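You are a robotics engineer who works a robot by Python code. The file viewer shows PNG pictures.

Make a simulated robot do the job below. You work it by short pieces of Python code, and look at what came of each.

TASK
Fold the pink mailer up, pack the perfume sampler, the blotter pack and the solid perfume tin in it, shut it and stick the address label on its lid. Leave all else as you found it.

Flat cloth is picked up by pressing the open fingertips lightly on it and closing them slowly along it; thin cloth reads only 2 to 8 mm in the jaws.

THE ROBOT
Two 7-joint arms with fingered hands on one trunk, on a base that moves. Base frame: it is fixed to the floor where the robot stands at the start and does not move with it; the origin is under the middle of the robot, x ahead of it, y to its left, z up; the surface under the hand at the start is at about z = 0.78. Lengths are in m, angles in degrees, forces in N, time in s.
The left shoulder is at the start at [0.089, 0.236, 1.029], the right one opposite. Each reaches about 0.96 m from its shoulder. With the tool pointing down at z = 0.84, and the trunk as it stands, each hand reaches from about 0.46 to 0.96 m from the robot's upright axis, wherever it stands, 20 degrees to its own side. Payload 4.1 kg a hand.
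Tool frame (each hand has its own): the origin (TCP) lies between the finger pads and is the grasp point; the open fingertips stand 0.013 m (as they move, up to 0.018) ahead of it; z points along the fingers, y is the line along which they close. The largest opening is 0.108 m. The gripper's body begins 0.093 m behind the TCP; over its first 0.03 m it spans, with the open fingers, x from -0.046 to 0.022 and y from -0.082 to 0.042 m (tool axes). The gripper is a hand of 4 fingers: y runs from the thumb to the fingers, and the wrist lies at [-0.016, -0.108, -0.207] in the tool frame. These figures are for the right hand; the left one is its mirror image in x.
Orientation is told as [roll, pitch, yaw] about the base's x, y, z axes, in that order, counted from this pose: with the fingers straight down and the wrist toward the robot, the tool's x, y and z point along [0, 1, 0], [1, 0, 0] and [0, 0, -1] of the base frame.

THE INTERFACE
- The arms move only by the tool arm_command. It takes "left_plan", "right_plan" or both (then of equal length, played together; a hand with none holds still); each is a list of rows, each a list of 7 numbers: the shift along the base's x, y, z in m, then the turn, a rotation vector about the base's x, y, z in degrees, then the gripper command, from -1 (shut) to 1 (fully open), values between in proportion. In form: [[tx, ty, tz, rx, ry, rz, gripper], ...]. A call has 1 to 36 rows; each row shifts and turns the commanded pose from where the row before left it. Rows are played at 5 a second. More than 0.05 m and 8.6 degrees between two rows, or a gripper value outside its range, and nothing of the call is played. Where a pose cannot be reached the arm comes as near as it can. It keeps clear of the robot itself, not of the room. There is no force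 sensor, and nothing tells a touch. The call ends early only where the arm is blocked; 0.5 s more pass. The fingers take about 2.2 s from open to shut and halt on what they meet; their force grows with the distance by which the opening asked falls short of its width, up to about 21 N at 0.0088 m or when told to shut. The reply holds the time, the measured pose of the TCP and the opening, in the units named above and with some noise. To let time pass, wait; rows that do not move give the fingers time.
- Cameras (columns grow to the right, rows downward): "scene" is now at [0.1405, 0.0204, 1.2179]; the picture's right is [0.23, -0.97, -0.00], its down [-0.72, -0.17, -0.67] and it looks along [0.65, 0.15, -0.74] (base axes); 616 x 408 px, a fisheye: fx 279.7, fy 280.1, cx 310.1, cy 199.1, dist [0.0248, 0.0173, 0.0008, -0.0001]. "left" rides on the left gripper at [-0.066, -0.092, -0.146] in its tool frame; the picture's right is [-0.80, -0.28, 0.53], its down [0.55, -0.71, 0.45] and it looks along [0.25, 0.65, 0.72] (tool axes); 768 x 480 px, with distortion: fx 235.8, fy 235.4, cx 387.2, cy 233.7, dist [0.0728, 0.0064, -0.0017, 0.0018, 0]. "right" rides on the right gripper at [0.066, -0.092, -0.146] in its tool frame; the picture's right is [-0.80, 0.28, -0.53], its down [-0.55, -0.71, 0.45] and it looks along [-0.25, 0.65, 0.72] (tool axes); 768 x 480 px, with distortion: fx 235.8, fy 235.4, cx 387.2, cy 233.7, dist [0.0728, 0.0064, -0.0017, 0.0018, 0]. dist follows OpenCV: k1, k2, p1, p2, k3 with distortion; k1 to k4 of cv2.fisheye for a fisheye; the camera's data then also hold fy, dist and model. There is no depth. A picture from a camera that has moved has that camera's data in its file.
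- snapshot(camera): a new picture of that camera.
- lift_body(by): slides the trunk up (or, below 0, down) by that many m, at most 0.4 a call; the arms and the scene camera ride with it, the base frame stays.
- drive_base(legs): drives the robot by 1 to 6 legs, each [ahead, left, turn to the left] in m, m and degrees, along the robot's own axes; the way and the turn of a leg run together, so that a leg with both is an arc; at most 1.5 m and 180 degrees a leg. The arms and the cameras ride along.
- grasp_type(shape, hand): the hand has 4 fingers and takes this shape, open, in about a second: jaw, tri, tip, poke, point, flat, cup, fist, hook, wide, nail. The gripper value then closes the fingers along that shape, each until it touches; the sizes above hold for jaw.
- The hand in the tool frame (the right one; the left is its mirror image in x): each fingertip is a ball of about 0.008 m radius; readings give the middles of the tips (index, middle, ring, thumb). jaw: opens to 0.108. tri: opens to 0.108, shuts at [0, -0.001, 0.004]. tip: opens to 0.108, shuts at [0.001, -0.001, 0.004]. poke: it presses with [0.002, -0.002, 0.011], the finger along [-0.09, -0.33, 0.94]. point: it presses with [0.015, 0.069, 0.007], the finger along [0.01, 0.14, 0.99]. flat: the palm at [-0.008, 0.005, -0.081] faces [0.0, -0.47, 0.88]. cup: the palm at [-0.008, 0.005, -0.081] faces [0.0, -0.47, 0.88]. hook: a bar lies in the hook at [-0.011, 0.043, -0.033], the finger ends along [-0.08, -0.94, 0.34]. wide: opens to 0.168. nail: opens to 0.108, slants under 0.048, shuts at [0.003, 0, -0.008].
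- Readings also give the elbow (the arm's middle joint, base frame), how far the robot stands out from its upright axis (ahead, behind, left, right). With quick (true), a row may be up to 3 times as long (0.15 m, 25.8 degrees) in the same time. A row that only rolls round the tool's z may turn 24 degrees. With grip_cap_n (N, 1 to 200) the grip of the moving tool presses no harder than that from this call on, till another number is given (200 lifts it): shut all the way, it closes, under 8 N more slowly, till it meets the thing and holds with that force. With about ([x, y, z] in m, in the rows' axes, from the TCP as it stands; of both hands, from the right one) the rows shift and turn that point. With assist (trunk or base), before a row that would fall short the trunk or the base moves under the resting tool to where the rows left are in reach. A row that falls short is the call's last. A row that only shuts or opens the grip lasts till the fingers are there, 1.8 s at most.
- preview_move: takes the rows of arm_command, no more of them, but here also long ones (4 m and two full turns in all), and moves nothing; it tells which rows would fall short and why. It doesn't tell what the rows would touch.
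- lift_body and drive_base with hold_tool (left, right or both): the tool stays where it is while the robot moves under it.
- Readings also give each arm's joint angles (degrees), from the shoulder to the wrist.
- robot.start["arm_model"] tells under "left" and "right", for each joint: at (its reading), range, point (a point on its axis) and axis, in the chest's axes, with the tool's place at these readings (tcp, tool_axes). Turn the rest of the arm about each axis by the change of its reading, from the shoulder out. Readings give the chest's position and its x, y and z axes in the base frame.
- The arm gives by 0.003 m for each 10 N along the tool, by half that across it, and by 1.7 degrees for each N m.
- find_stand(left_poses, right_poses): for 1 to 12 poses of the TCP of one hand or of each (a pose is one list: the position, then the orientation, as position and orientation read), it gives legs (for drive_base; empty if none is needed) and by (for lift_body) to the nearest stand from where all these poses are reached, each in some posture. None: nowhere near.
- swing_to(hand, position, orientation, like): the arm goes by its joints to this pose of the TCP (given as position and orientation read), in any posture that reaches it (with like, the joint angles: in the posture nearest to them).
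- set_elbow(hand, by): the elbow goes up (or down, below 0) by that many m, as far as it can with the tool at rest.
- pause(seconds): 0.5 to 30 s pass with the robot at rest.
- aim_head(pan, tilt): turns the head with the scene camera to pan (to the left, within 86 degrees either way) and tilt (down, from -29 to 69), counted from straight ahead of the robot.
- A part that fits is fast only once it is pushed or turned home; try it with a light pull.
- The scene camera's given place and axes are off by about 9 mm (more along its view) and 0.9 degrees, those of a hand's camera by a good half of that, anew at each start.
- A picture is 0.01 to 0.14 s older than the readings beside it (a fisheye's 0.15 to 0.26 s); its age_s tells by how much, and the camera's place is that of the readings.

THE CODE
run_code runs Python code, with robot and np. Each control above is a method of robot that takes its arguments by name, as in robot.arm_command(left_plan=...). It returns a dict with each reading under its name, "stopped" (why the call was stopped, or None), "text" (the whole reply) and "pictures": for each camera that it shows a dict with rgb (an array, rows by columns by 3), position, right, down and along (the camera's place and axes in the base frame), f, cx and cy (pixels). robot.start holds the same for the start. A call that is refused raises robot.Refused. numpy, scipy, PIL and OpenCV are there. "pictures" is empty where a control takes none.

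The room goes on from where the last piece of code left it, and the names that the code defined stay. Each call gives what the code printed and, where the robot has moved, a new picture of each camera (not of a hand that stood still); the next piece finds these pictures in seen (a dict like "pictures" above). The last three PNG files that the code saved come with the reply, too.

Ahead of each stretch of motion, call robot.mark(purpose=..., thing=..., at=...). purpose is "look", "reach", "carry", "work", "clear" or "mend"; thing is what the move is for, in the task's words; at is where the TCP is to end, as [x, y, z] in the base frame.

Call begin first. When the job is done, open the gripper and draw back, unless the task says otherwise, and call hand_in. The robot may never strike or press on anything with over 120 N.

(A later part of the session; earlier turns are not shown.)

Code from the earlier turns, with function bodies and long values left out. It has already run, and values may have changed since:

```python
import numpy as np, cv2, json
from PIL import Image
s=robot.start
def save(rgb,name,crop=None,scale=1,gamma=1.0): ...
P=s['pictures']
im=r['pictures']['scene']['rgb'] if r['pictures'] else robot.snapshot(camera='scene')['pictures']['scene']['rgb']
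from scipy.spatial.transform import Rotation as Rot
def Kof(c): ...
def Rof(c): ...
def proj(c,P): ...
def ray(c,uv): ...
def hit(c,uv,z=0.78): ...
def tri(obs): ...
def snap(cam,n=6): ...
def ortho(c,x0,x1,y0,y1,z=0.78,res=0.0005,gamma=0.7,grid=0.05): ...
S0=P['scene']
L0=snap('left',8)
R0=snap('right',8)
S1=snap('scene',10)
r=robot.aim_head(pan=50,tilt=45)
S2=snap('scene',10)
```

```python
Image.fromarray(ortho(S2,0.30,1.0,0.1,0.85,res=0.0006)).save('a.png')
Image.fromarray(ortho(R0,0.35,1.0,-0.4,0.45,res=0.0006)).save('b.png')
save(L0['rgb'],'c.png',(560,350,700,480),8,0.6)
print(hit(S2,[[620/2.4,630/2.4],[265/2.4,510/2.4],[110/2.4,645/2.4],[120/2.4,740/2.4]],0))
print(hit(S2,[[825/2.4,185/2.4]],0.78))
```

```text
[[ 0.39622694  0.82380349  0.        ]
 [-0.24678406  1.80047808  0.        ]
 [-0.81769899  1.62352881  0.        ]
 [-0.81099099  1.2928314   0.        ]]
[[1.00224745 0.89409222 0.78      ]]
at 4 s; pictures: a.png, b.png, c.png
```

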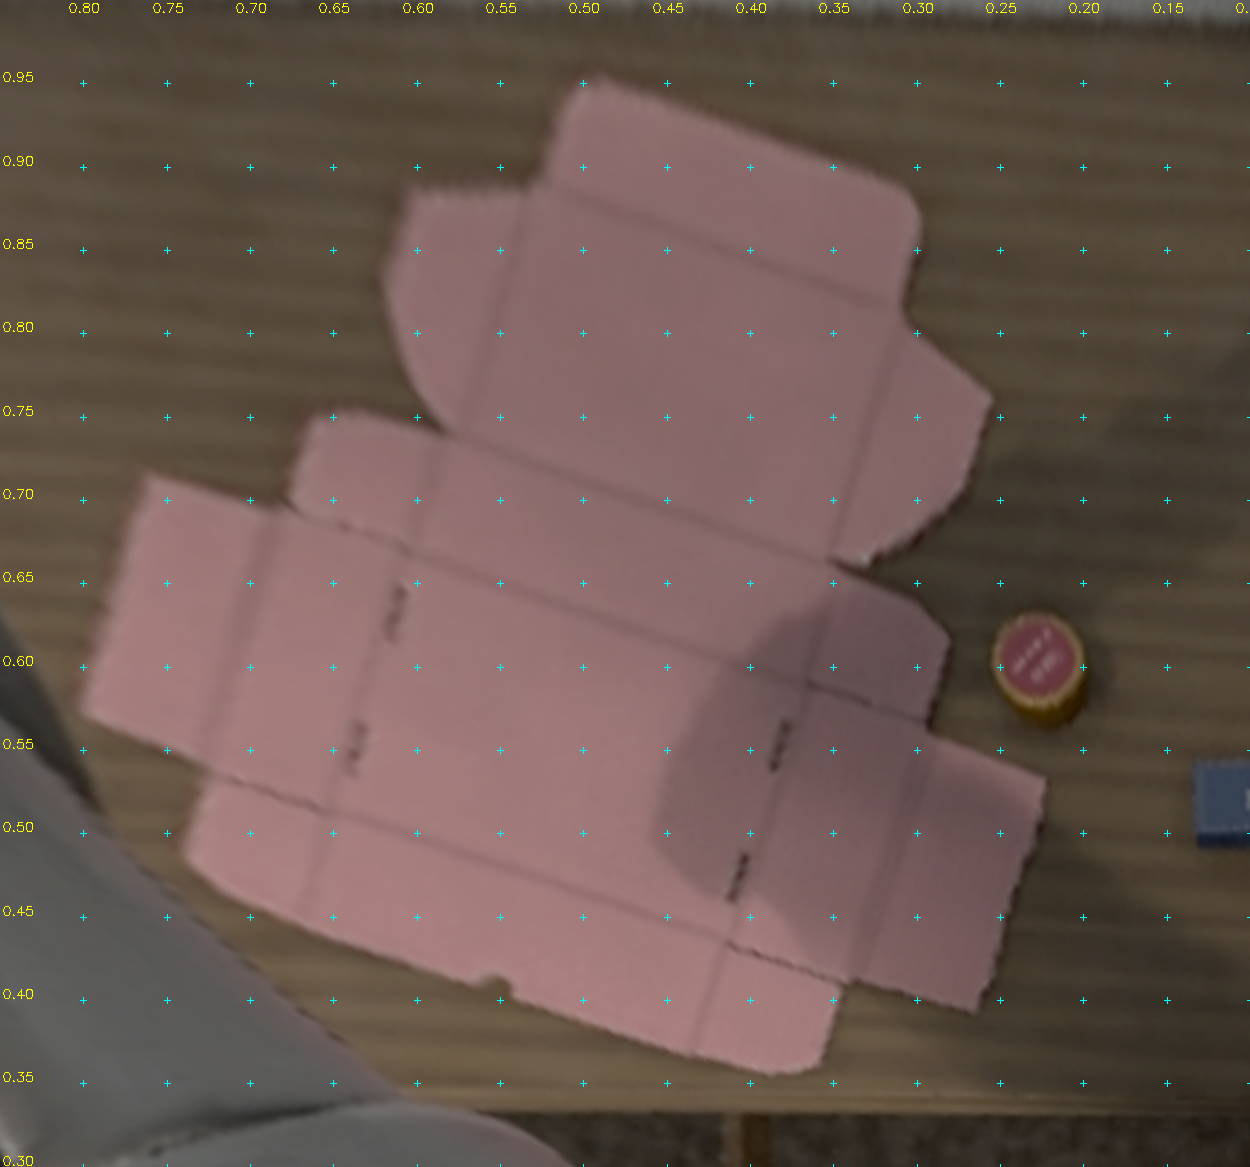

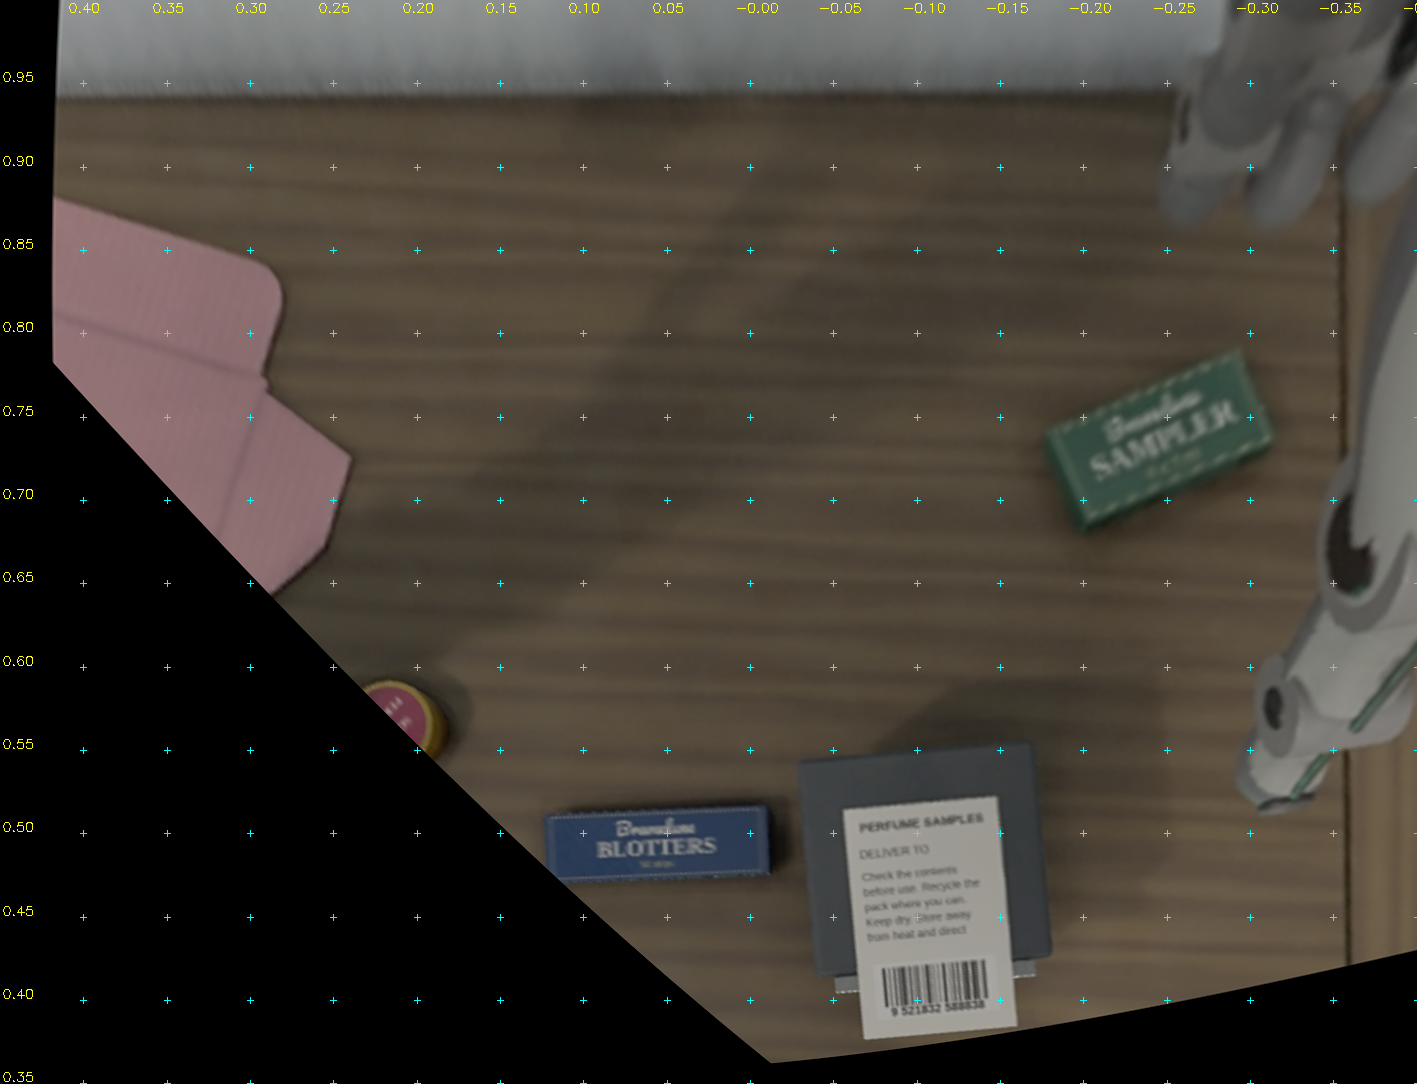

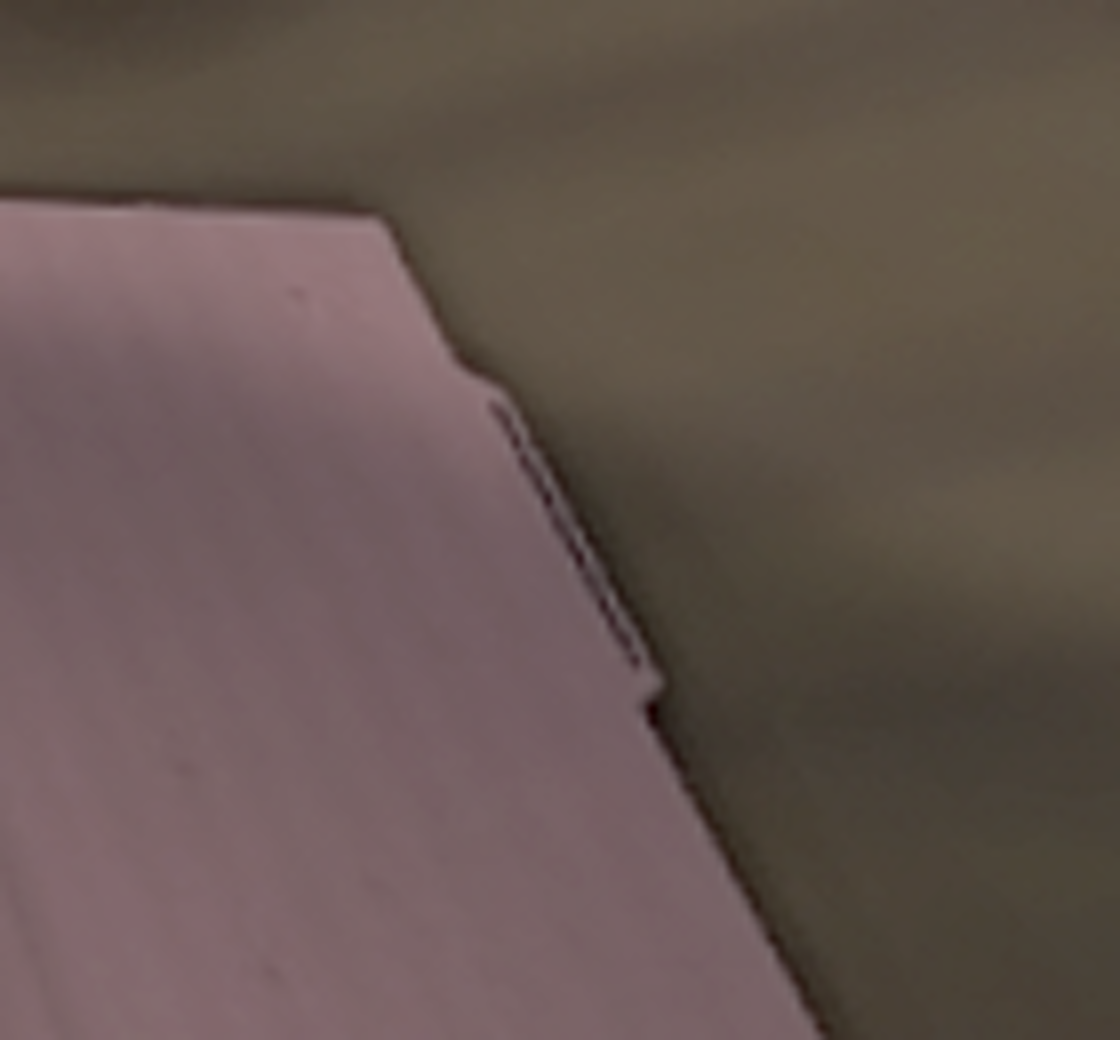

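```python
from scipy.optimize import least_squares
R0M=np.array([[0,1,0],[1,0,0],[0,0,-1.]]).T
def Rtool(o): return Rot.from_euler('xyz',o,degrees=True).as_matrix()@R0M
def Oof(R): return Rot.from_matrix(R@R0M.T).as_euler('xyz',degrees=True)
def tips(r,h): return np.array(r[h+'_position'])+np.array(r[h+'_fingertips'])@Rtool(r[h+'_orientation']).T
def o2p(c,ij,x1,y1,res,z=0.78): return proj(c,[x1-ij[1]*res,y1-ij[0]*res,z])[0]
def c2p(ij,o,sc): return np.array([o[0]+(ij[0]+.5)/sc-.5,o[1]+(ij[1]+.5)/sc-.5])
OBS=[]
def add(c,cam,d,f):
    for k,v in d.items(): OBS.append((c,cam,k,f(v)))
add(S2,'scene',dict(A=(780,745),B=(397,612),C=(1046,779),D=(992,399),E=(808,684),F=(412,549),G=(738,877),H=(356,748)),lambda v:o2p(S2,v,1.0,0.85,0.0006))
add(S0,'scene',dict(A=(417,367),B=(137,275),C=(613,392),D=(570,103),E=(437,322),F=(145,227),G=(387,467),H=(110,374),l1=(974,300),l2=(1093,292),l3=(1104,472),l4=(987,483),b1=(722,378),b2=(890,371),b3=(891,423),t=(604,299)),lambda v:o2p(S0,v,0.85,0.7,0.0008))
add(L0,'left',dict(A=(695,635),B=(267,499),C=(1001,669),D=(938,241),E=(727,567),F=(283,426),t=(1001,557),b1=(1172,662)),lambda v:o2p(L0,v,0.85,0.7,0.0005))
add(R0,'right',dict(D=(351,458),b1=(545,815),b2=(769,806),b3=(771,873),l1=(843,810),l2=(996,797),l3=(1017,1025),l4=(865,1039)),lambda v:o2p(R0,v,1.0,0.45,0.0006))
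tr=tips(s,'right'); tl=tips(s,'left')
FIX=[(S0,'scene',tr[i],c2p(v,(440,0),7)) for i,v in enumerate([(252,500),(318,522),(388,525),(468,775)])]
FIX+=[(S1,'scene',tr[i],c2p(v,(40,30),6)) for i,v in [(0,(468,790)),(1,(528,765)),(3,(672,890))]]
FIX+=[(S2,'scene',tl[i],c2p(v,(0,0),2.4)) for i,v in [(3,(978,222)),(0,(1067,201)),(1,(1050,193))]]
for c,cam,p,uv in FIX: print(np.round(proj(c,p)[0]-uv,1))
CAL={k:np.zeros(6) for k in ['scene','left','right']}
def fixc(c,e):
    R=Rof(c); c=dict(c); c['position']=c['position']+R@e[:3]; R=R@Rot.from_rotvec(e[3:]).as_matrix()
    c['right'],c['down'],c['along']=R.T; return c
def BA(OBS,FIX,onplane,z0=0.783,zs=0.006):
    names=sorted({o[2] for o in OBS}); cams=['scene','left','right']
    p0=[hit(*[(o[0],o[3]) for o in OBS if o[2]==n][0],0.79)[0] for n in names]
    def f(x):
        E={k:x[6*i:6*i+6] for i,k in enumerate(cams)}; z=x[18]; Pn=dict(zip(names,x[19:].reshape(-1,3)))
        r=[(proj(fixc(c,E[cam]),Pn[n])[0]-uv)/0.6 for c,cam,n,uv in OBS]
        r+=[(proj(fixc(c,E[cam]),p)[0]-uv)/1.0 for c,cam,p,uv in FIX]
        r+=[[(Pn[n][2]-z)/0.001] for n in names if n in onplane]
        r+=[E[k]/np.array([.007,.007,.01,.012,.012,.012])/(1 if k=='scene' else .55) for k in cams]+[[(z-z0)/zs]]
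        return np.concatenate(r)
    o=least_squares(f,np.r_[np.zeros(18),z0,np.ravel(p0)],loss='soft_l1',x_scale=0.01)
    x=o.x
    print('rms',np.sqrt(np.mean(f(x)**2)),'z',x[18])
    for i,k in enumerate(cams): print(k,np.round(x[6*i:6*i+3]*1000,1),np.round(np.degrees(x[6*i+3:6*i+6]),2))
    return {k:x[6*i:6*i+6] for i,k in enumerate(cams)},dict(zip(names,x[19:].reshape(-1,3))),f(x)
CAL,PT,res=BA(OBS,FIX,'ABCDEFGH')
np.set_printoptions(precision=4,suppress=True,linewidth=160)
for k,v in PT.items(): print(k,v)
print(np.round(res,1))
```

```text
[0.9 8.4]
[1.3 7.5]
[1.5 7.6]
[2.3 6.8]
[-6.   8.8]
[-6.5  8.5]
[-7.2  9.9]
[0.1 8.5]
[-0.   8.7]
[-0.8  8.5]
rms 0.4734054044058576 z 0.7813471125484893
scene [ -0.1   4.  -11.6] [-1.72 -0.41  0.03]
left [-4.   5.1 -8.8] [-0.23 -0.04  0.04]
right [-0.8 -1.6  0.6] [-0.26  0.03 -0.06]
A [0.5232 0.3588 0.7813]
B [0.5918 0.5758 0.7814]
C [0.5061 0.204  0.7814]
D [0.7228 0.2361 0.7814]
E [0.5577 0.3425 0.7813]
F [0.6286 0.5678 0.7812]
G [0.4463 0.384  0.7813]
H [0.5159 0.6002 0.7813]
b1 [0.51   0.119  0.7875]
b2 [ 0.5149 -0.0129  0.7893]
b3 [ 0.4756 -0.014   0.7895]
l1 [ 0.5023 -0.0625  0.8549]
l2 [ 0.5085 -0.139   0.8545]
l3 [ 0.3949 -0.1494  0.8526]
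l4 [ 0.3879 -0.073   0.8515]
t [0.5607 0.2051 0.7963]
[ 0.3 -0.2 -0.2  0.   0.1  0.3 -0.3 -0.7 -0.1 -0.1 -0.2 -0.4  0.  -0.   0.6 -0.1 -0.   0.1 -0.   0.   1.1 -0.5  0.2 -0.  -0.   0.   0.4 -0.1 -0.   0.  -0.5
  0.2  0.3  0.2 -0.8 -0.2 -0.7 -0.2  0.2  0.1 -0.9  0.4  0.6  0.4  0.7  0.4 -0.1  0.  -0.   0.1  0.1 -0.1 -0.3  0.5 -0.2 -0.1  0.1 -0.   0.1  0.1  0.  -0.
  0.1 -0.2 -0.1  0.6  0.  -0.1 -0.2 -0.4 -0.2 -0.4 -0.1 -0.2  0.3  0.3  0.3  0.2 -0.1 -0.1 -0.1  0.8  0.2 -0.1  0.3  0.1 -0.3 -1.5  0.1  0.  -0.7 -0.3 -0.8
 -0.1  0.3  0.2  0.   0.6 -0.6  0.5 -0.1  0.1  0.   0.1 -0.  -0.1 -0.  -0.  -0.   0.6 -1.2 -2.5 -0.6  0.  -1.   1.3 -1.6 -0.6 -0.1  0.1 -0.2 -0.4  0.1 -0.7
  0.1 -0.2 -0.3]
at 4 s; pictures: none, as the robot has not moved
```

```python
def cal(c,cam): return fixc(c,CAL[cam])
def Rz(a): return Rot.from_euler('z',a,degrees=True).as_matrix()
dv=(PT['B']-PT['A'])+(PT['H']-PT['G'])+(PT['F']-PT['E'])
BYAW=np.degrees(np.arctan2(dv[1],dv[0]))-90
BO=np.mean([PT[k] for k in 'ABGH'],0); BO[2]=0.78
print(BYAW,BO)
def B2W(p): return BO+np.asarray(p,float)@Rz(BYAW).T
def W2B(p): return (np.asarray(p,float)-BO)@Rz(BYAW)
def orthoB(c,u0,u1,v0,v1,z=0.0015,res=0.0005,gamma=0.7,grid=0.05):
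    c=dict(c); c['position']=W2B(c['position'])
    for k in ['right','down','along']: c[k]=c[k]@Rz(BYAW)
    return ortho(c,u0,u1,v0,v1,z,res,gamma,grid)
Image.fromarray(orthoB(cal(S2,'scene'),-0.2,0.4,-0.3,0.3)).save('a.png')
Image.fromarray(orthoB(cal(L0,'left'),-0.2,0.4,-0.3,0.3)).save('b.png')
AM=s['arm_model']
def fk(h,q,full=False):
    m=AM[h]; R=np.eye(3); t=np.zeros(3); pts=[]; axs=[]
    for i in range(7):
        a=np.array(m['axis'][i]); a/=np.linalg.norm(a); p=np.array(m['point'][i])
        pts.append(R@p+t); axs.append(R@a)
        Ri=Rot.from_rotvec(a*np.radians(q[i]-m['at'][i])).as_matrix()
        t=R@(p-Ri@p)+t; R=R@Ri
    p=R@np.array(m['tcp'])+t; Rt=R@np.array(m['tool_axes']).T
    return (p,Rt,np.array(pts),np.array(axs)) if full else (p,Rt)
def ik(h,p,R,q0,iters=60):
    q=np.array(q0,float); rg=np.array(AM[h]['range']); mid=rg.mean(1); half=(rg[:,1]-rg[:,0])/2
    for it in range(iters):
        pp,Rt,pts,axs=fk(h,q,True)
        e=np.r_[p-pp,0.25*Rot.from_matrix(R@Rt.T).as_rotvec()]
        J=np.r_[np.cross(axs,pp-pts).T,0.25*axs.T]
        Jp=J.T@np.linalg.inv(J@J.T+1e-4*np.eye(6))
        g=-((q-mid)/half)**5*(0.15 if it<iters-10 else 0)
        dq=Jp@e+(np.eye(7)-Jp@J)@g
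        dq*=min(1,0.25/max(1e-9,np.abs(dq).max()))
        q=np.clip(q+np.degrees(dq),rg[:,0]+2,rg[:,1]-2)
    return q,np.linalg.norm(e),pts
def chk(h,pb,o,D,lift,side=0):
    p=np.array(pb)+[D-0.0044,side,0.78-1.0176-lift]
    q,e,pts=ik(h,p,Rtool(o),AM[h]['at'])
    return q.round(0),round(e*1000,1),round(pts[3][2]+1.0176+lift-0.78,2)
for D,lift in [(0.5,0),(0.5,0.15),(0.55,0.1),(0.55,0.2),(0.6,0.1)]:
    print('D',D,'lift',lift)
    for nm,h,pb,o in [('front',"right",(-0.14,-0.04,0.015),(0,-20,0)),('front2',"right",(-0.04,-0.04,0.05),(0,0,0)),('hold',"left",(0.03,0.05,0.01),(0,0,-80)),('side',"right",(0,-0.25,0.01),(20,0,90)),('side2',"right",(0,-0.08,0.03),(0,0,90)),('side3',"right",(0,-0.11,0.15),(0,0,90)),('far',"right",(0.34,-0.06,0.01),(0,10,0)),('flap',"right",(0.23,-0.16,0.01),(0,-15,73)),('top',"right",(0.05,-0.06,0.28),(0,-20,20))]:
        print('  ',nm,*chk(h,pb,o,D,lift))
```

```text
-17.621798245040296 [0.5193 0.4797 0.78  ]
D 0.5 lift 0
   front [ 134.   -0. -111.  142. -120.   89.   -1.] 26.9 0.46
   front2 [ 108.   44.  -92.  129. -114.   79.  -68.] 0.0 0.41
   hold [ 56.  49. -50. 125.  79. -68.   1.] 0.0 0.14
   side [  39.   41.  -12.   83.  -86.  112. -170.] 258.2 0.05
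   side2 [  52.   45.  -37.  103.  -89.   80. -170.] 188.7 0.11
   side3 [  57.   39.  -18.  102.  -87.  101. -170.] 163.9 0.13
   far [  89.   21.  -78.   26.  -96.   63. -155.] 0.0 0.26
   flap [  57.   34.  -22.   48.  -87.   77. -170.] 341.9 0.11
   top [ 107.   66.  -68.  119. -108.   69. -113.] 0.0 0.43
D 0.5 lift 0.15
   front [ 107.  -14. -128.  131. -134.  101.    2.] 0.0 0.42
   front2 [  92.   34. -101.  125. -135.   81.  -59.] 0.0 0.44
   hold [ 41.  42. -55. 117.  64. -62.  -9.] 0.0 0.19
   side [  34.   42.  -28.   70.  -88.   96. -170.] 336.4 0.17
   side2 [  48.   47.  -56.   96.  -90.   60. -170.] 240.1 0.24
   side3 [  47.   47.  -36.  103.  -89.   79. -170.] 212.8 0.24
   far [  79.    6.  -65.    4. -105.   50. -169.] 26.4 0.32
   flap [  59.   24.  -27.   15.  -79.   71. -170.] 471.3 0.24
   top [  90.   61.  -70.  130. -131.   70. -101.] 0.0 0.5
D 0.55 lift 0.1
   front [ 114.   -1. -124.  134. -136.   94.   -7.] 0.0 0.45
   front2 [  94.   40.  -95.  120. -129.   77.  -71.] 0.0 0.42
   hold [ 49.  42. -53. 111.  73. -64. -12.] 0.0 0.18
   side [  43.   40.  -28.   61.  -87.  100. -170.] 340.6 0.16
   side2 [  50.   42.  -46.   88.  -89.   71. -170.] 253.7 0.19
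   side3 [  53.   42.  -31.   92.  -88.   87. -170.] 226.5 0.21
   far [  82.    8.   13.    4. -162.   56. -170.] 126.1 0.27
   flap [  77.   15.  -44.    4.  -62.   79. -170.] 482.6 0.28
   top [  96.   62.  -72.  119. -123.   64. -110.] 0.0 0.47
D 0.55 lift 0.2
   front [  99.   -6. -132.  123. -145.   98.   -9.] 0.0 0.44
   front2 [  83.   35.  -99.  114. -141.   75.  -68.] 0.0 0.44
   hold [ 42.  37. -55. 103.  67. -59. -20.] 0.0 0.22
   side [  44.   36.  -36.   45.  -87.   92. -170.] 404.3 0.24
   side2 [  46.   39.  -53.   80.  -89.   62. -170.] 296.3 0.25
   side3 [  48.   44.  -40.   89.  -89.   76. -170.] 260.0 0.29
   far [  69.    4.   17.   18. -162.   55. -167.] 158.8 0.37
   flap [  75.    8.  -64.    4.  -51.   82. -170.] 529.3 0.35
   top [  83.   58.  -72.  122. -138.   65. -105.] 0.0 0.5
D 0.6 lift 0.1
   front [ 109.   12. -122.  130. -143.   92.  -22.] 0.0 0.45
   front2 [  91.   42.  -93.  111. -127.   72.  -80.] 0.0 0.41
   hold [ 53.  39. -52. 100.  78. -64. -19.] 0.0 0.19
   side [  54.   37.  -34.   40.  -86.   99. -170.] 388.2 0.19
   side2 [  53.   37.  -44.   75.  -89.   74. -170.] 288.3 0.19
   side3 [  58.   40.  -32.   80.  -88.   88. -170.] 259.9 0.23
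   far [  83.    8.   23.    4. -162.   53. -170.] 194.7 0.28
   flap [  81.   11.  -61.    4.  -57.   79. -170.] 479.2 0.3
   top [  96.   60.  -75.  109. -121.   58. -116.] 0.0 0.47
at 4 s; pictures: a.png, b.png
```

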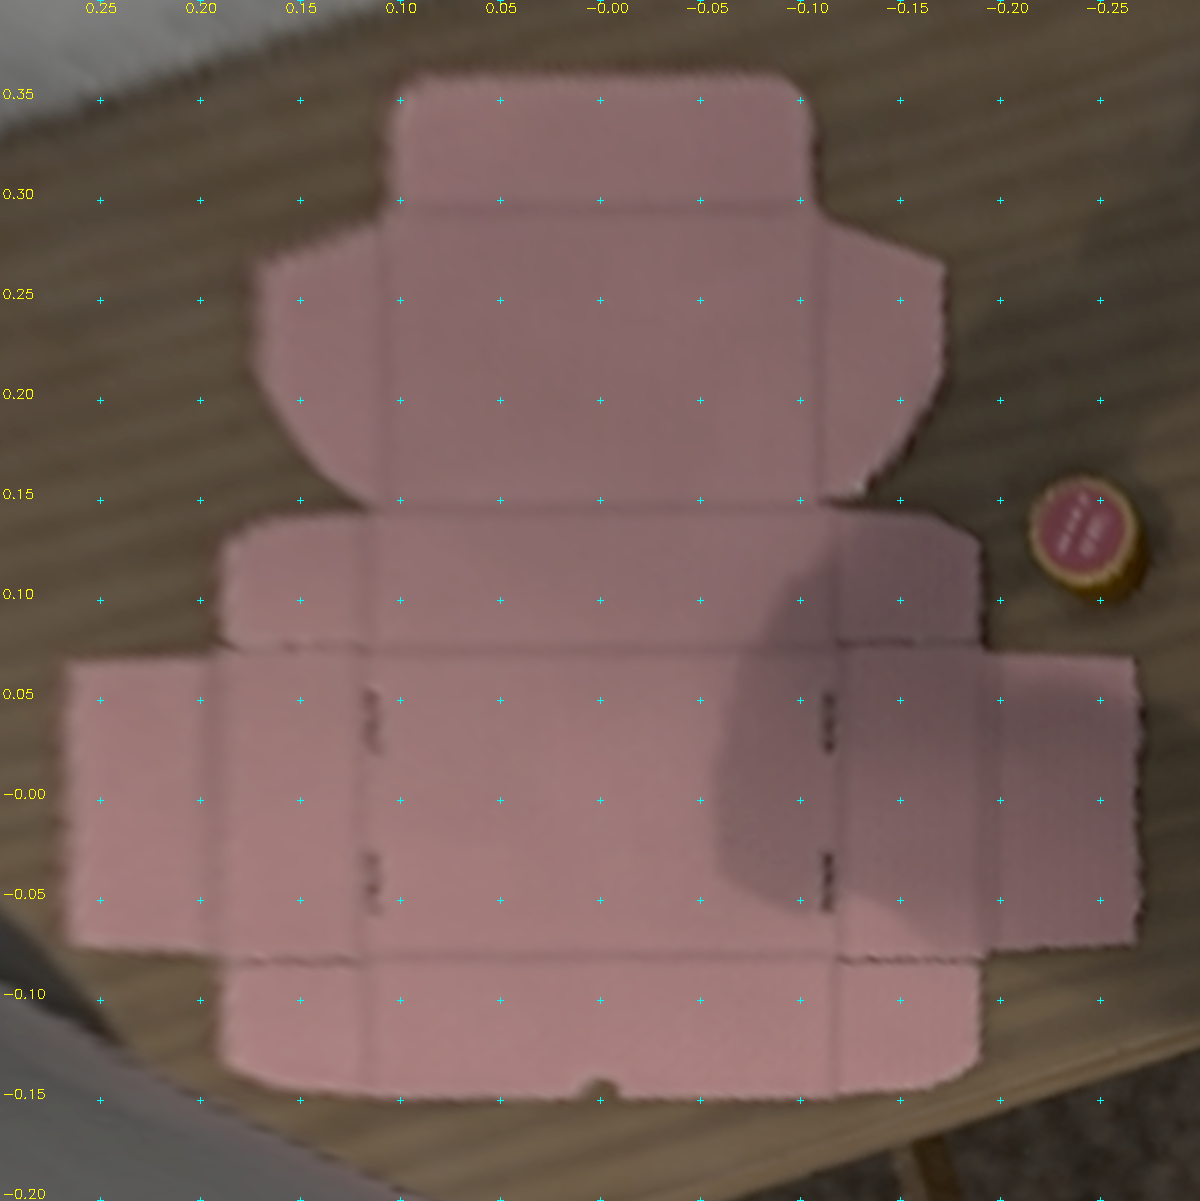

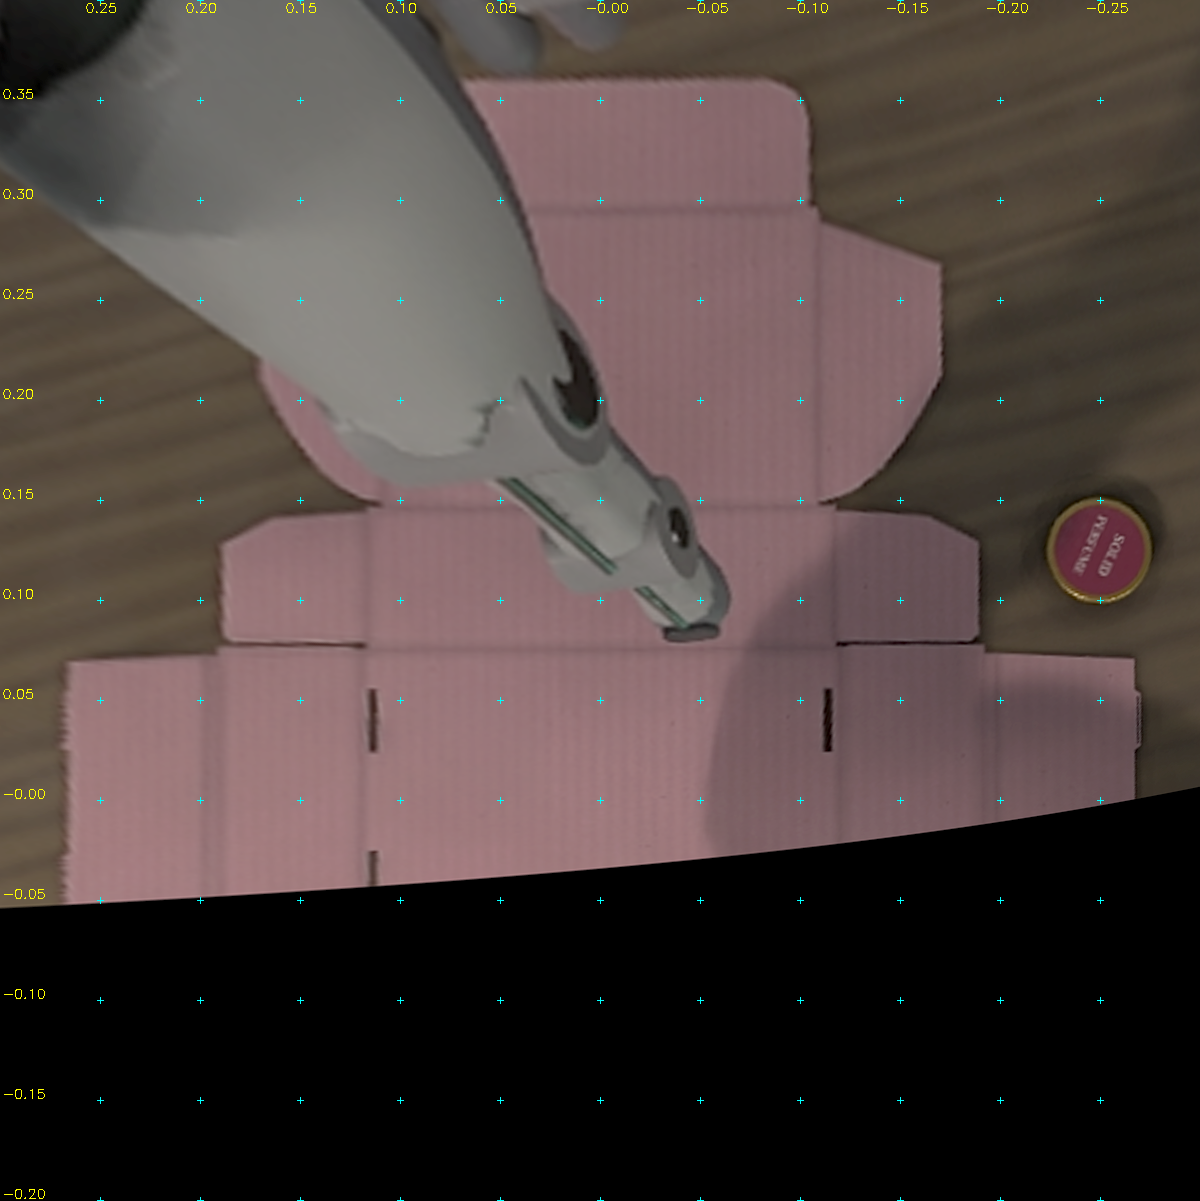

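```python
QN={'left':[50,45,-45,115,70,-80,20],'right':[50,45,-45,115,70,-80,20]}
def chk(h,pb,o,D,lift,side=0):
    p=np.array(pb)+[D-0.0044,side,0.78-1.0176-lift]
    q,e,pts=ik(h,p,Rtool(o),QN[h])
    return q.round(0),round(e*1000,1),round(pts[3][2]+1.0176+lift-0.78,2)
print(fk('right',QN['right']),fk('left',QN['left']))
for D,lift in [(0.5,0),(0.5,0.1),(0.5,0.2),(0.55,0.1)]:
    print('D',D,'lift',lift)
    for nm,h,pb,o in [('front',"right",(-0.14,-0.04,0.015),(0,-20,0)),('front20',"right",(-0.14,-0.04,0.015),(0,-20,25)),('front2',"right",(-0.04,-0.04,0.05),(0,0,0)),('hold',"left",(0.03,0.05,0.01),(0,0,-80)),('side',"right",(0,-0.25,0.01),(0,-20,90)),('side2',"right",(0,-0.08,0.03),(0,0,90)),('side3',"right",(0,-0.11,0.15),(0,0,90)),('far',"right",(0.34,-0.06,0.01),(0,10,0)),('flap',"right",(0.23,-0.16,0.01),(0,-15,73)),('top',"right",(0.05,-0.06,0.28),(0,-20,20))]:
        print('  ',nm,*chk(h,pb,o,D,lift))
```

```text
(array([ 0.5775, -0.109 , -0.2742]), array([[-0.7593,  0.61  , -0.2268],
       [ 0.6363,  0.7689, -0.0624],
       [ 0.1363, -0.1917, -0.972 ]])) (array([ 0.5776,  0.1084, -0.274 ]), array([[ 0.7594,  0.6099, -0.2267],
       [ 0.6362, -0.7689,  0.0629],
       [-0.1359, -0.192 , -0.972 ]]))
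D 0.5 lift 0
   front [-11. -17. -64. 142. -59. -97.  14.] 16.4 -0.12
   front20 [  -9.  -15.  -53.  142.  -31. -102.   -7.] 104.1 -0.13
   front2 [ 93.  47. -91. 142.  52. -93. 124.] 54.9 0.33
   hold [ 58.  50. -52. 125.  79. -66.   1.] 0.0 0.15
   side [ 23.  63. -11. 118. 117. -73. -49.] 0.0 0.09
   side2 [ 57.  55. -48. 129.  91. -67. -10.] 0.0 0.17
   side3 [ 68.  62. -40. 127. 109. -73. -11.] 0.0 0.25
   far [ 80.  20. -62.  52.  57. -74.  47.] 0.0 0.2
   flap [ 54.  44. -33.  84.  95. -67. -38.] 0.0 0.12
   top [ 93.  63. -61. 140.  58. -80.  83.] 0.0 0.37
D 0.5 lift 0.1
   front [-14.   2. -63. 137. -54. -84.  37.] 0.0 -0.04
   front20 [ -2.  23. -65. 142. -28. -81.  37.] 43.1 -0.03
   front2 [  70.   40.  -91.  142.   31. -102.  116.] 5.3 0.27
   hold [ 47.  46. -56. 121.  69. -62.  -5.] 0.0 0.18
   side [ 19.  59. -18. 112. 111. -69. -59.] 0.0 0.16
   side2 [ 48.  51. -53. 126.  80. -64. -16.] 0.0 0.2
   side3 [ 57.  60. -44. 129.  97. -69. -14.] 0.0 0.28
   far [ 72.  15. -60.  44.  50. -66.  45.] 0.0 0.25
   flap [ 48.  39. -34.  78.  93. -63. -47.] 0.0 0.17
   top [ 76.  58. -62. 142.  39. -85.  84.] 18.0 0.37
D 0.5 lift 0.2
   front [-12.  15. -65. 124. -53. -76.  60.] 0.0 0.07
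   front20 [ -5.  31. -66. 132. -34. -62.  51.] 0.0 0.09
   front2 [  28.   25.  -67.  128.   -0. -105.   77.] 0.0 0.13
   hold [ 39.  40. -59. 112.  62. -57. -12.] 0.0 0.22
   side [ 16.  53. -24. 103. 107. -67. -70.] 0.0 0.22
   side2 [ 39.  46. -57. 118.  72. -60. -23.] 0.0 0.25
   side3 [ 47.  56. -49. 127.  85. -65. -18.] 0.0 0.32
   far [ 77.   5. -99.  21.  88. -44.  41.] 2.1 0.34
   flap [ 44.  32. -34.  66.  92. -60. -59.] 0.0 0.23
   top [ 56.  48. -61. 142.  20. -88.  75.] 2.3 0.33
D 0.55 lift 0.1
   front [ -5.   2. -57. 134. -46. -88.  39.] 0.0 -0.05
   front20 [  9.  27. -62. 142. -20. -81.  45.] 11.6 -0.01
   front2 [ 67.  41. -84. 135.  32. -97. 107.] 0.0 0.26
   hold [ 51.  43. -55. 111.  74. -62. -11.] 0.0 0.19
   side [ 26.  55. -21. 103. 111. -73. -61.] 0.0 0.15
   side2 [ 51.  48. -53. 116.  85. -64. -22.] 0.0 0.21
   side3 [ 60.  56. -46. 119.  99. -70. -20.] 0.0 0.29
   far [ 84.  11. -96.  29.  89. -50.  41.] 31.0 0.28
   flap [ 55.  32. -32.  60.  93. -67. -56.] 0.0 0.19
   top [ 74.  55. -60. 135.  39. -81.  76.] 0.0 0.35
at 4 s; pictures: none, as the robot has not moved
```

```python
KEY=[('front','left',(-0.135,0.05,0.015),(0,-15,0)),('front2','left',(-0.02,0.05,0.05),(0,0,-15)),('holdR','right',(0.02,-0.04,0.012),(0,0,80)),('holdL','left',(0.0,0.05,0.012),(0,0,-80)),
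('flap','right',(0.23,-0.15,0.01),(0,-15,80)),('earRF','right',(-0.10,-0.16,0.04),(0,0,70)),('earLF','left',(-0.10,0.16,0.04),(0,0,-70)),('earRB','right',(0.10,-0.16,0.04),(0,-25,90)),('earLB','left',(0.10,0.16,0.04),(0,-25,-90)),
('sideR','right',(0,-0.25,0.01),(0,-15,90)),('sideL','left',(0,0.25,0.01),(0,-15,-90)),('topR','right',(0,-0.08,0.14),(0,0,90)),('topL','left',(0,0.08,0.14),(0,0,-90))]
def score(x,y,hd,lift,pr=False):
    tot=[]
    for nm,h,pb,o in KEY:
        p=Rz(-hd)@(B2W(pb)-[x,y,0])-[0.0044,0,1.0176+lift]
        R=Rz(BYAW-hd)@Rtool(o)
        q,e,pts=ik(h,p,R,[70,40,-70,110,60,-80,60 if abs(o[2])<30 else 0],40)
        rg=np.array(AM[h]['range']); m=np.minimum(q-rg[:,0],rg[:,1]-q); m[3]=min(m[3],q[3]-20)
        sc=m.min()-e*1000
        tot.append(sc)
        if pr: print('  ',nm,q.round(0),round(e*1000,1),round(pts[3][2]+1.0176+lift-0.78,2))
    return np.round(tot).astype(int)
for st in [(-0.10,0.45,0,0.1),(-0.05,0.45,0,0.1),(-0.05,0.4,0,0.15),(-0.05,0.5,0,0.15),(-0.08,0.55,-8,0.1),(-0.08,0.67,-17.6,0.1),(-0.10,0.45,0,0.0),(-0.05,0.35,0,0.1)]:
    print(st,score(*st))
score(-0.08,0.43,0,0.1,True)
save(L0['rgb'],'a.png',(340,280,460,390),9,0.7)
save(R0['rgb'],'b.png',(340,160,500,400),5,0.7)
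```

```text
(-0.1, 0.45, 0, 0.1) [  6  25  38  49  46   4  33  47 -30  24  18  28  35]
(-0.05, 0.45, 0, 0.1) [-19  16  28  40  62 -51  22  36  16  15  26  18  39]
(-0.05, 0.4, 0, 0.15) [  6  18  36  43  59   3  28  38 -20  18  22  22  40]
(-0.05, 0.5, 0, 0.15) [  9  22  30  45  54 -17  24  43   0  23  30  18  43]
(-0.08, 0.55, -8, 0.1) [ 4 20 38 43 30  5 20 54 23 34 33 30 42]
(-0.08, 0.67, -17.6, 0.1) [ 10  24  48  43 -32  16  16  36  36  45  44  43  43]
(-0.1, 0.45, 0, 0.0) [-55  21  34  44  53 -22  31  42 -18  19  17  30  29]
(-0.05, 0.35, 0, 0.1) [-21  14  36  40  59   2  29  33 -21  13  16  24  35]
   front [ 34.  58. -74. 141.  -4. -73.  80.] 0.0 0.17
   front2 [ 58.  55. -69. 124.  42. -63.  55.] 0.0 0.26
   holdR [ 56.  37. -63. 109.  57. -59.  16.] 0.0 0.19
   holdL [ 59.  46. -58.  98.  98. -65. -44.] 0.0 0.24
   flap [ 54.  41. -45.  74.  94. -50. -39.] 0.0 0.2
   earRF [ 45.  53. -65. 142.  39. -69.  43.] 3.0 0.2
   earLF [ 49.  68. -51. 115. 102. -60. -40.] 0.0 0.28
   earRB [ 41.  52. -41. 103. 100. -43. -39.] 0.0 0.19
   earLB [  66.   24.  -12.   30.   92. -106.  -93.] 20.9 0.28
   sideR [ 35.  70. -51. 125.  89. -35. -25.] 0.0 0.25
   sideL [ 59.  45. -43.  52. 118. -95. -93.] 0.0 0.24
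   topR [ 66.  48. -56. 119.  78. -64.   9.] 0.0 0.28
   topL [ 69.  50. -52.  94. 113. -79. -52.] 0.0 0.31
at 4 s; pictures: a.png, b.png
```

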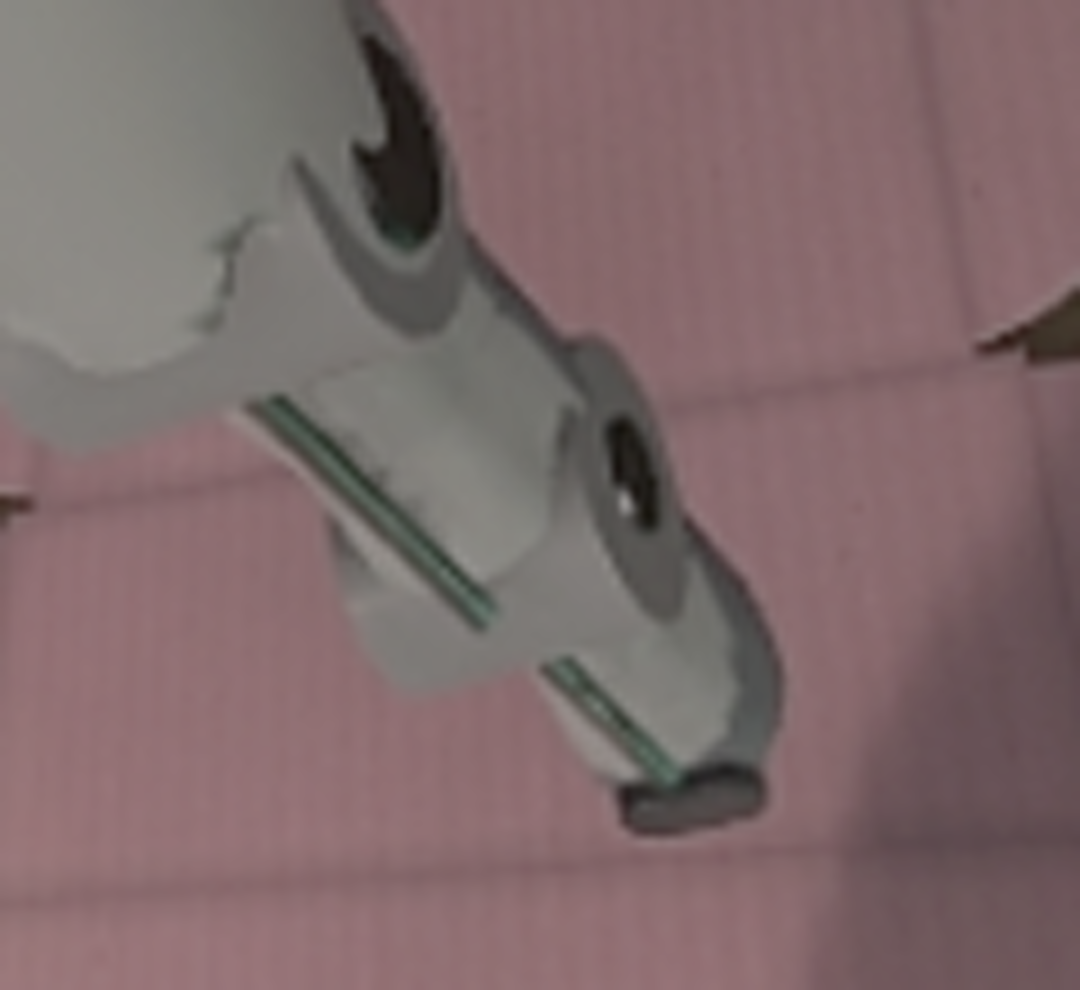

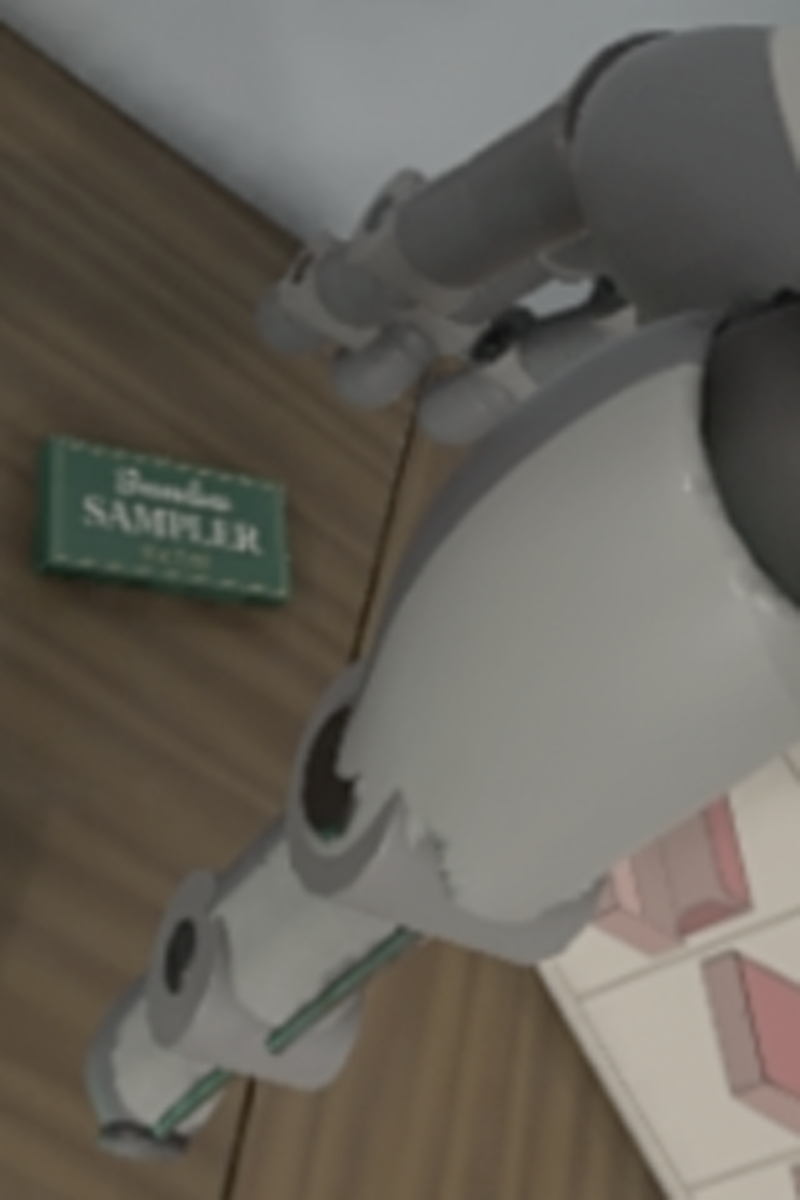

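```python
def leg_to(cur,tgt):
    d=Rz(-cur[2])[:2,:2]@(np.array(tgt[:2])-cur[:2]); th=np.radians(tgt[2]-cur[2])
    if abs(th)>1e-4:
        V=np.array([[np.sin(th),-(1-np.cos(th))],[1-np.cos(th),np.sin(th)]])/th; d=np.linalg.solve(V,d)
    return [float(d[0]),float(d[1]),float(np.degrees(th))]
print(score(-0.08,0.57,-9,0.13))
robot.mark(purpose="reach",thing="pink mailer",at=[0.56,0.77,1.147])
r=robot.aim_head(pan=0,tilt=48)
r=robot.drive_base(legs=[leg_to(r['robot x, y, heading'],(-0.08,0.57,-9))])
print(r['stopped'])
r=robot.lift_body(by=0.13)
print(r['text'])
S3=snap('scene',8); L3=snap('left',6); R3=snap('right',6); r3=r
Image.fromarray(orthoB(cal(S3,'scene'),-0.2,0.4,-0.3,0.3)).save('a.png')
Image.fromarray(orthoB(cal(R3,'right'),-0.2,0.4,-0.3,0.3)).save('b.png')
```

```text
[ 9 23 40 45 17  8 21 52 19 39 35 31 44]
None
time: 11.1
left_position: [0.5624, 0.7696, 1.1451]
left_orientation: [0.1, 0.2, -9.2]
left_grip_width: 0.1077
left_shape: jaw
left_fingertips: [[-0.0095, 0.061, 0.004], [0.0102, 0.0616, 0.004], [0.0283, 0.0624, 0.0008], [0.0075, -0.061, 0.0019]]
left_joint angles: [59.5, 62.7, -19.3, 123.1, 68.0, -107.9, 55.7]
left_elbow: [0.3406, 1.0366, 1.1264]
right_position: [0.4232, 0.3254, 1.1967]
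right_orientation: [0.0, 0.2, -9.2]
right_grip_width: 0.1076
right_shape: jaw
right_fingertips: [[0.009, 0.0606, 0.0039], [-0.0098, 0.0622, 0.004], [-0.0278, 0.0618, 0.0], [-0.0068, -0.061, 0.0025]]
right_joint angles: [90.8, 64.2, -42.5, 109.1, -99.7, 103.6, -118.9]
right_elbow: [0.2058, 0.0421, 1.2741]
trunk travel left (down, up): [-0.655, 0.285]
robot x, y, heading: [-0.0831, 0.5737, -9.4]
stands out: [0.687, 0.289, 0.607, 0.557]
chest position: [-0.077, 0.5723, 1.1487]
chest axes: [[0.9872, -0.1592, -0.0043], [0.1592, 0.9873, -0.0004], [0.0043, -0.0003, 1.0]]
head pan, tilt: [0.0, 48.1]
at 11 s; pictures: scene, right, left, a.png, b.png
```

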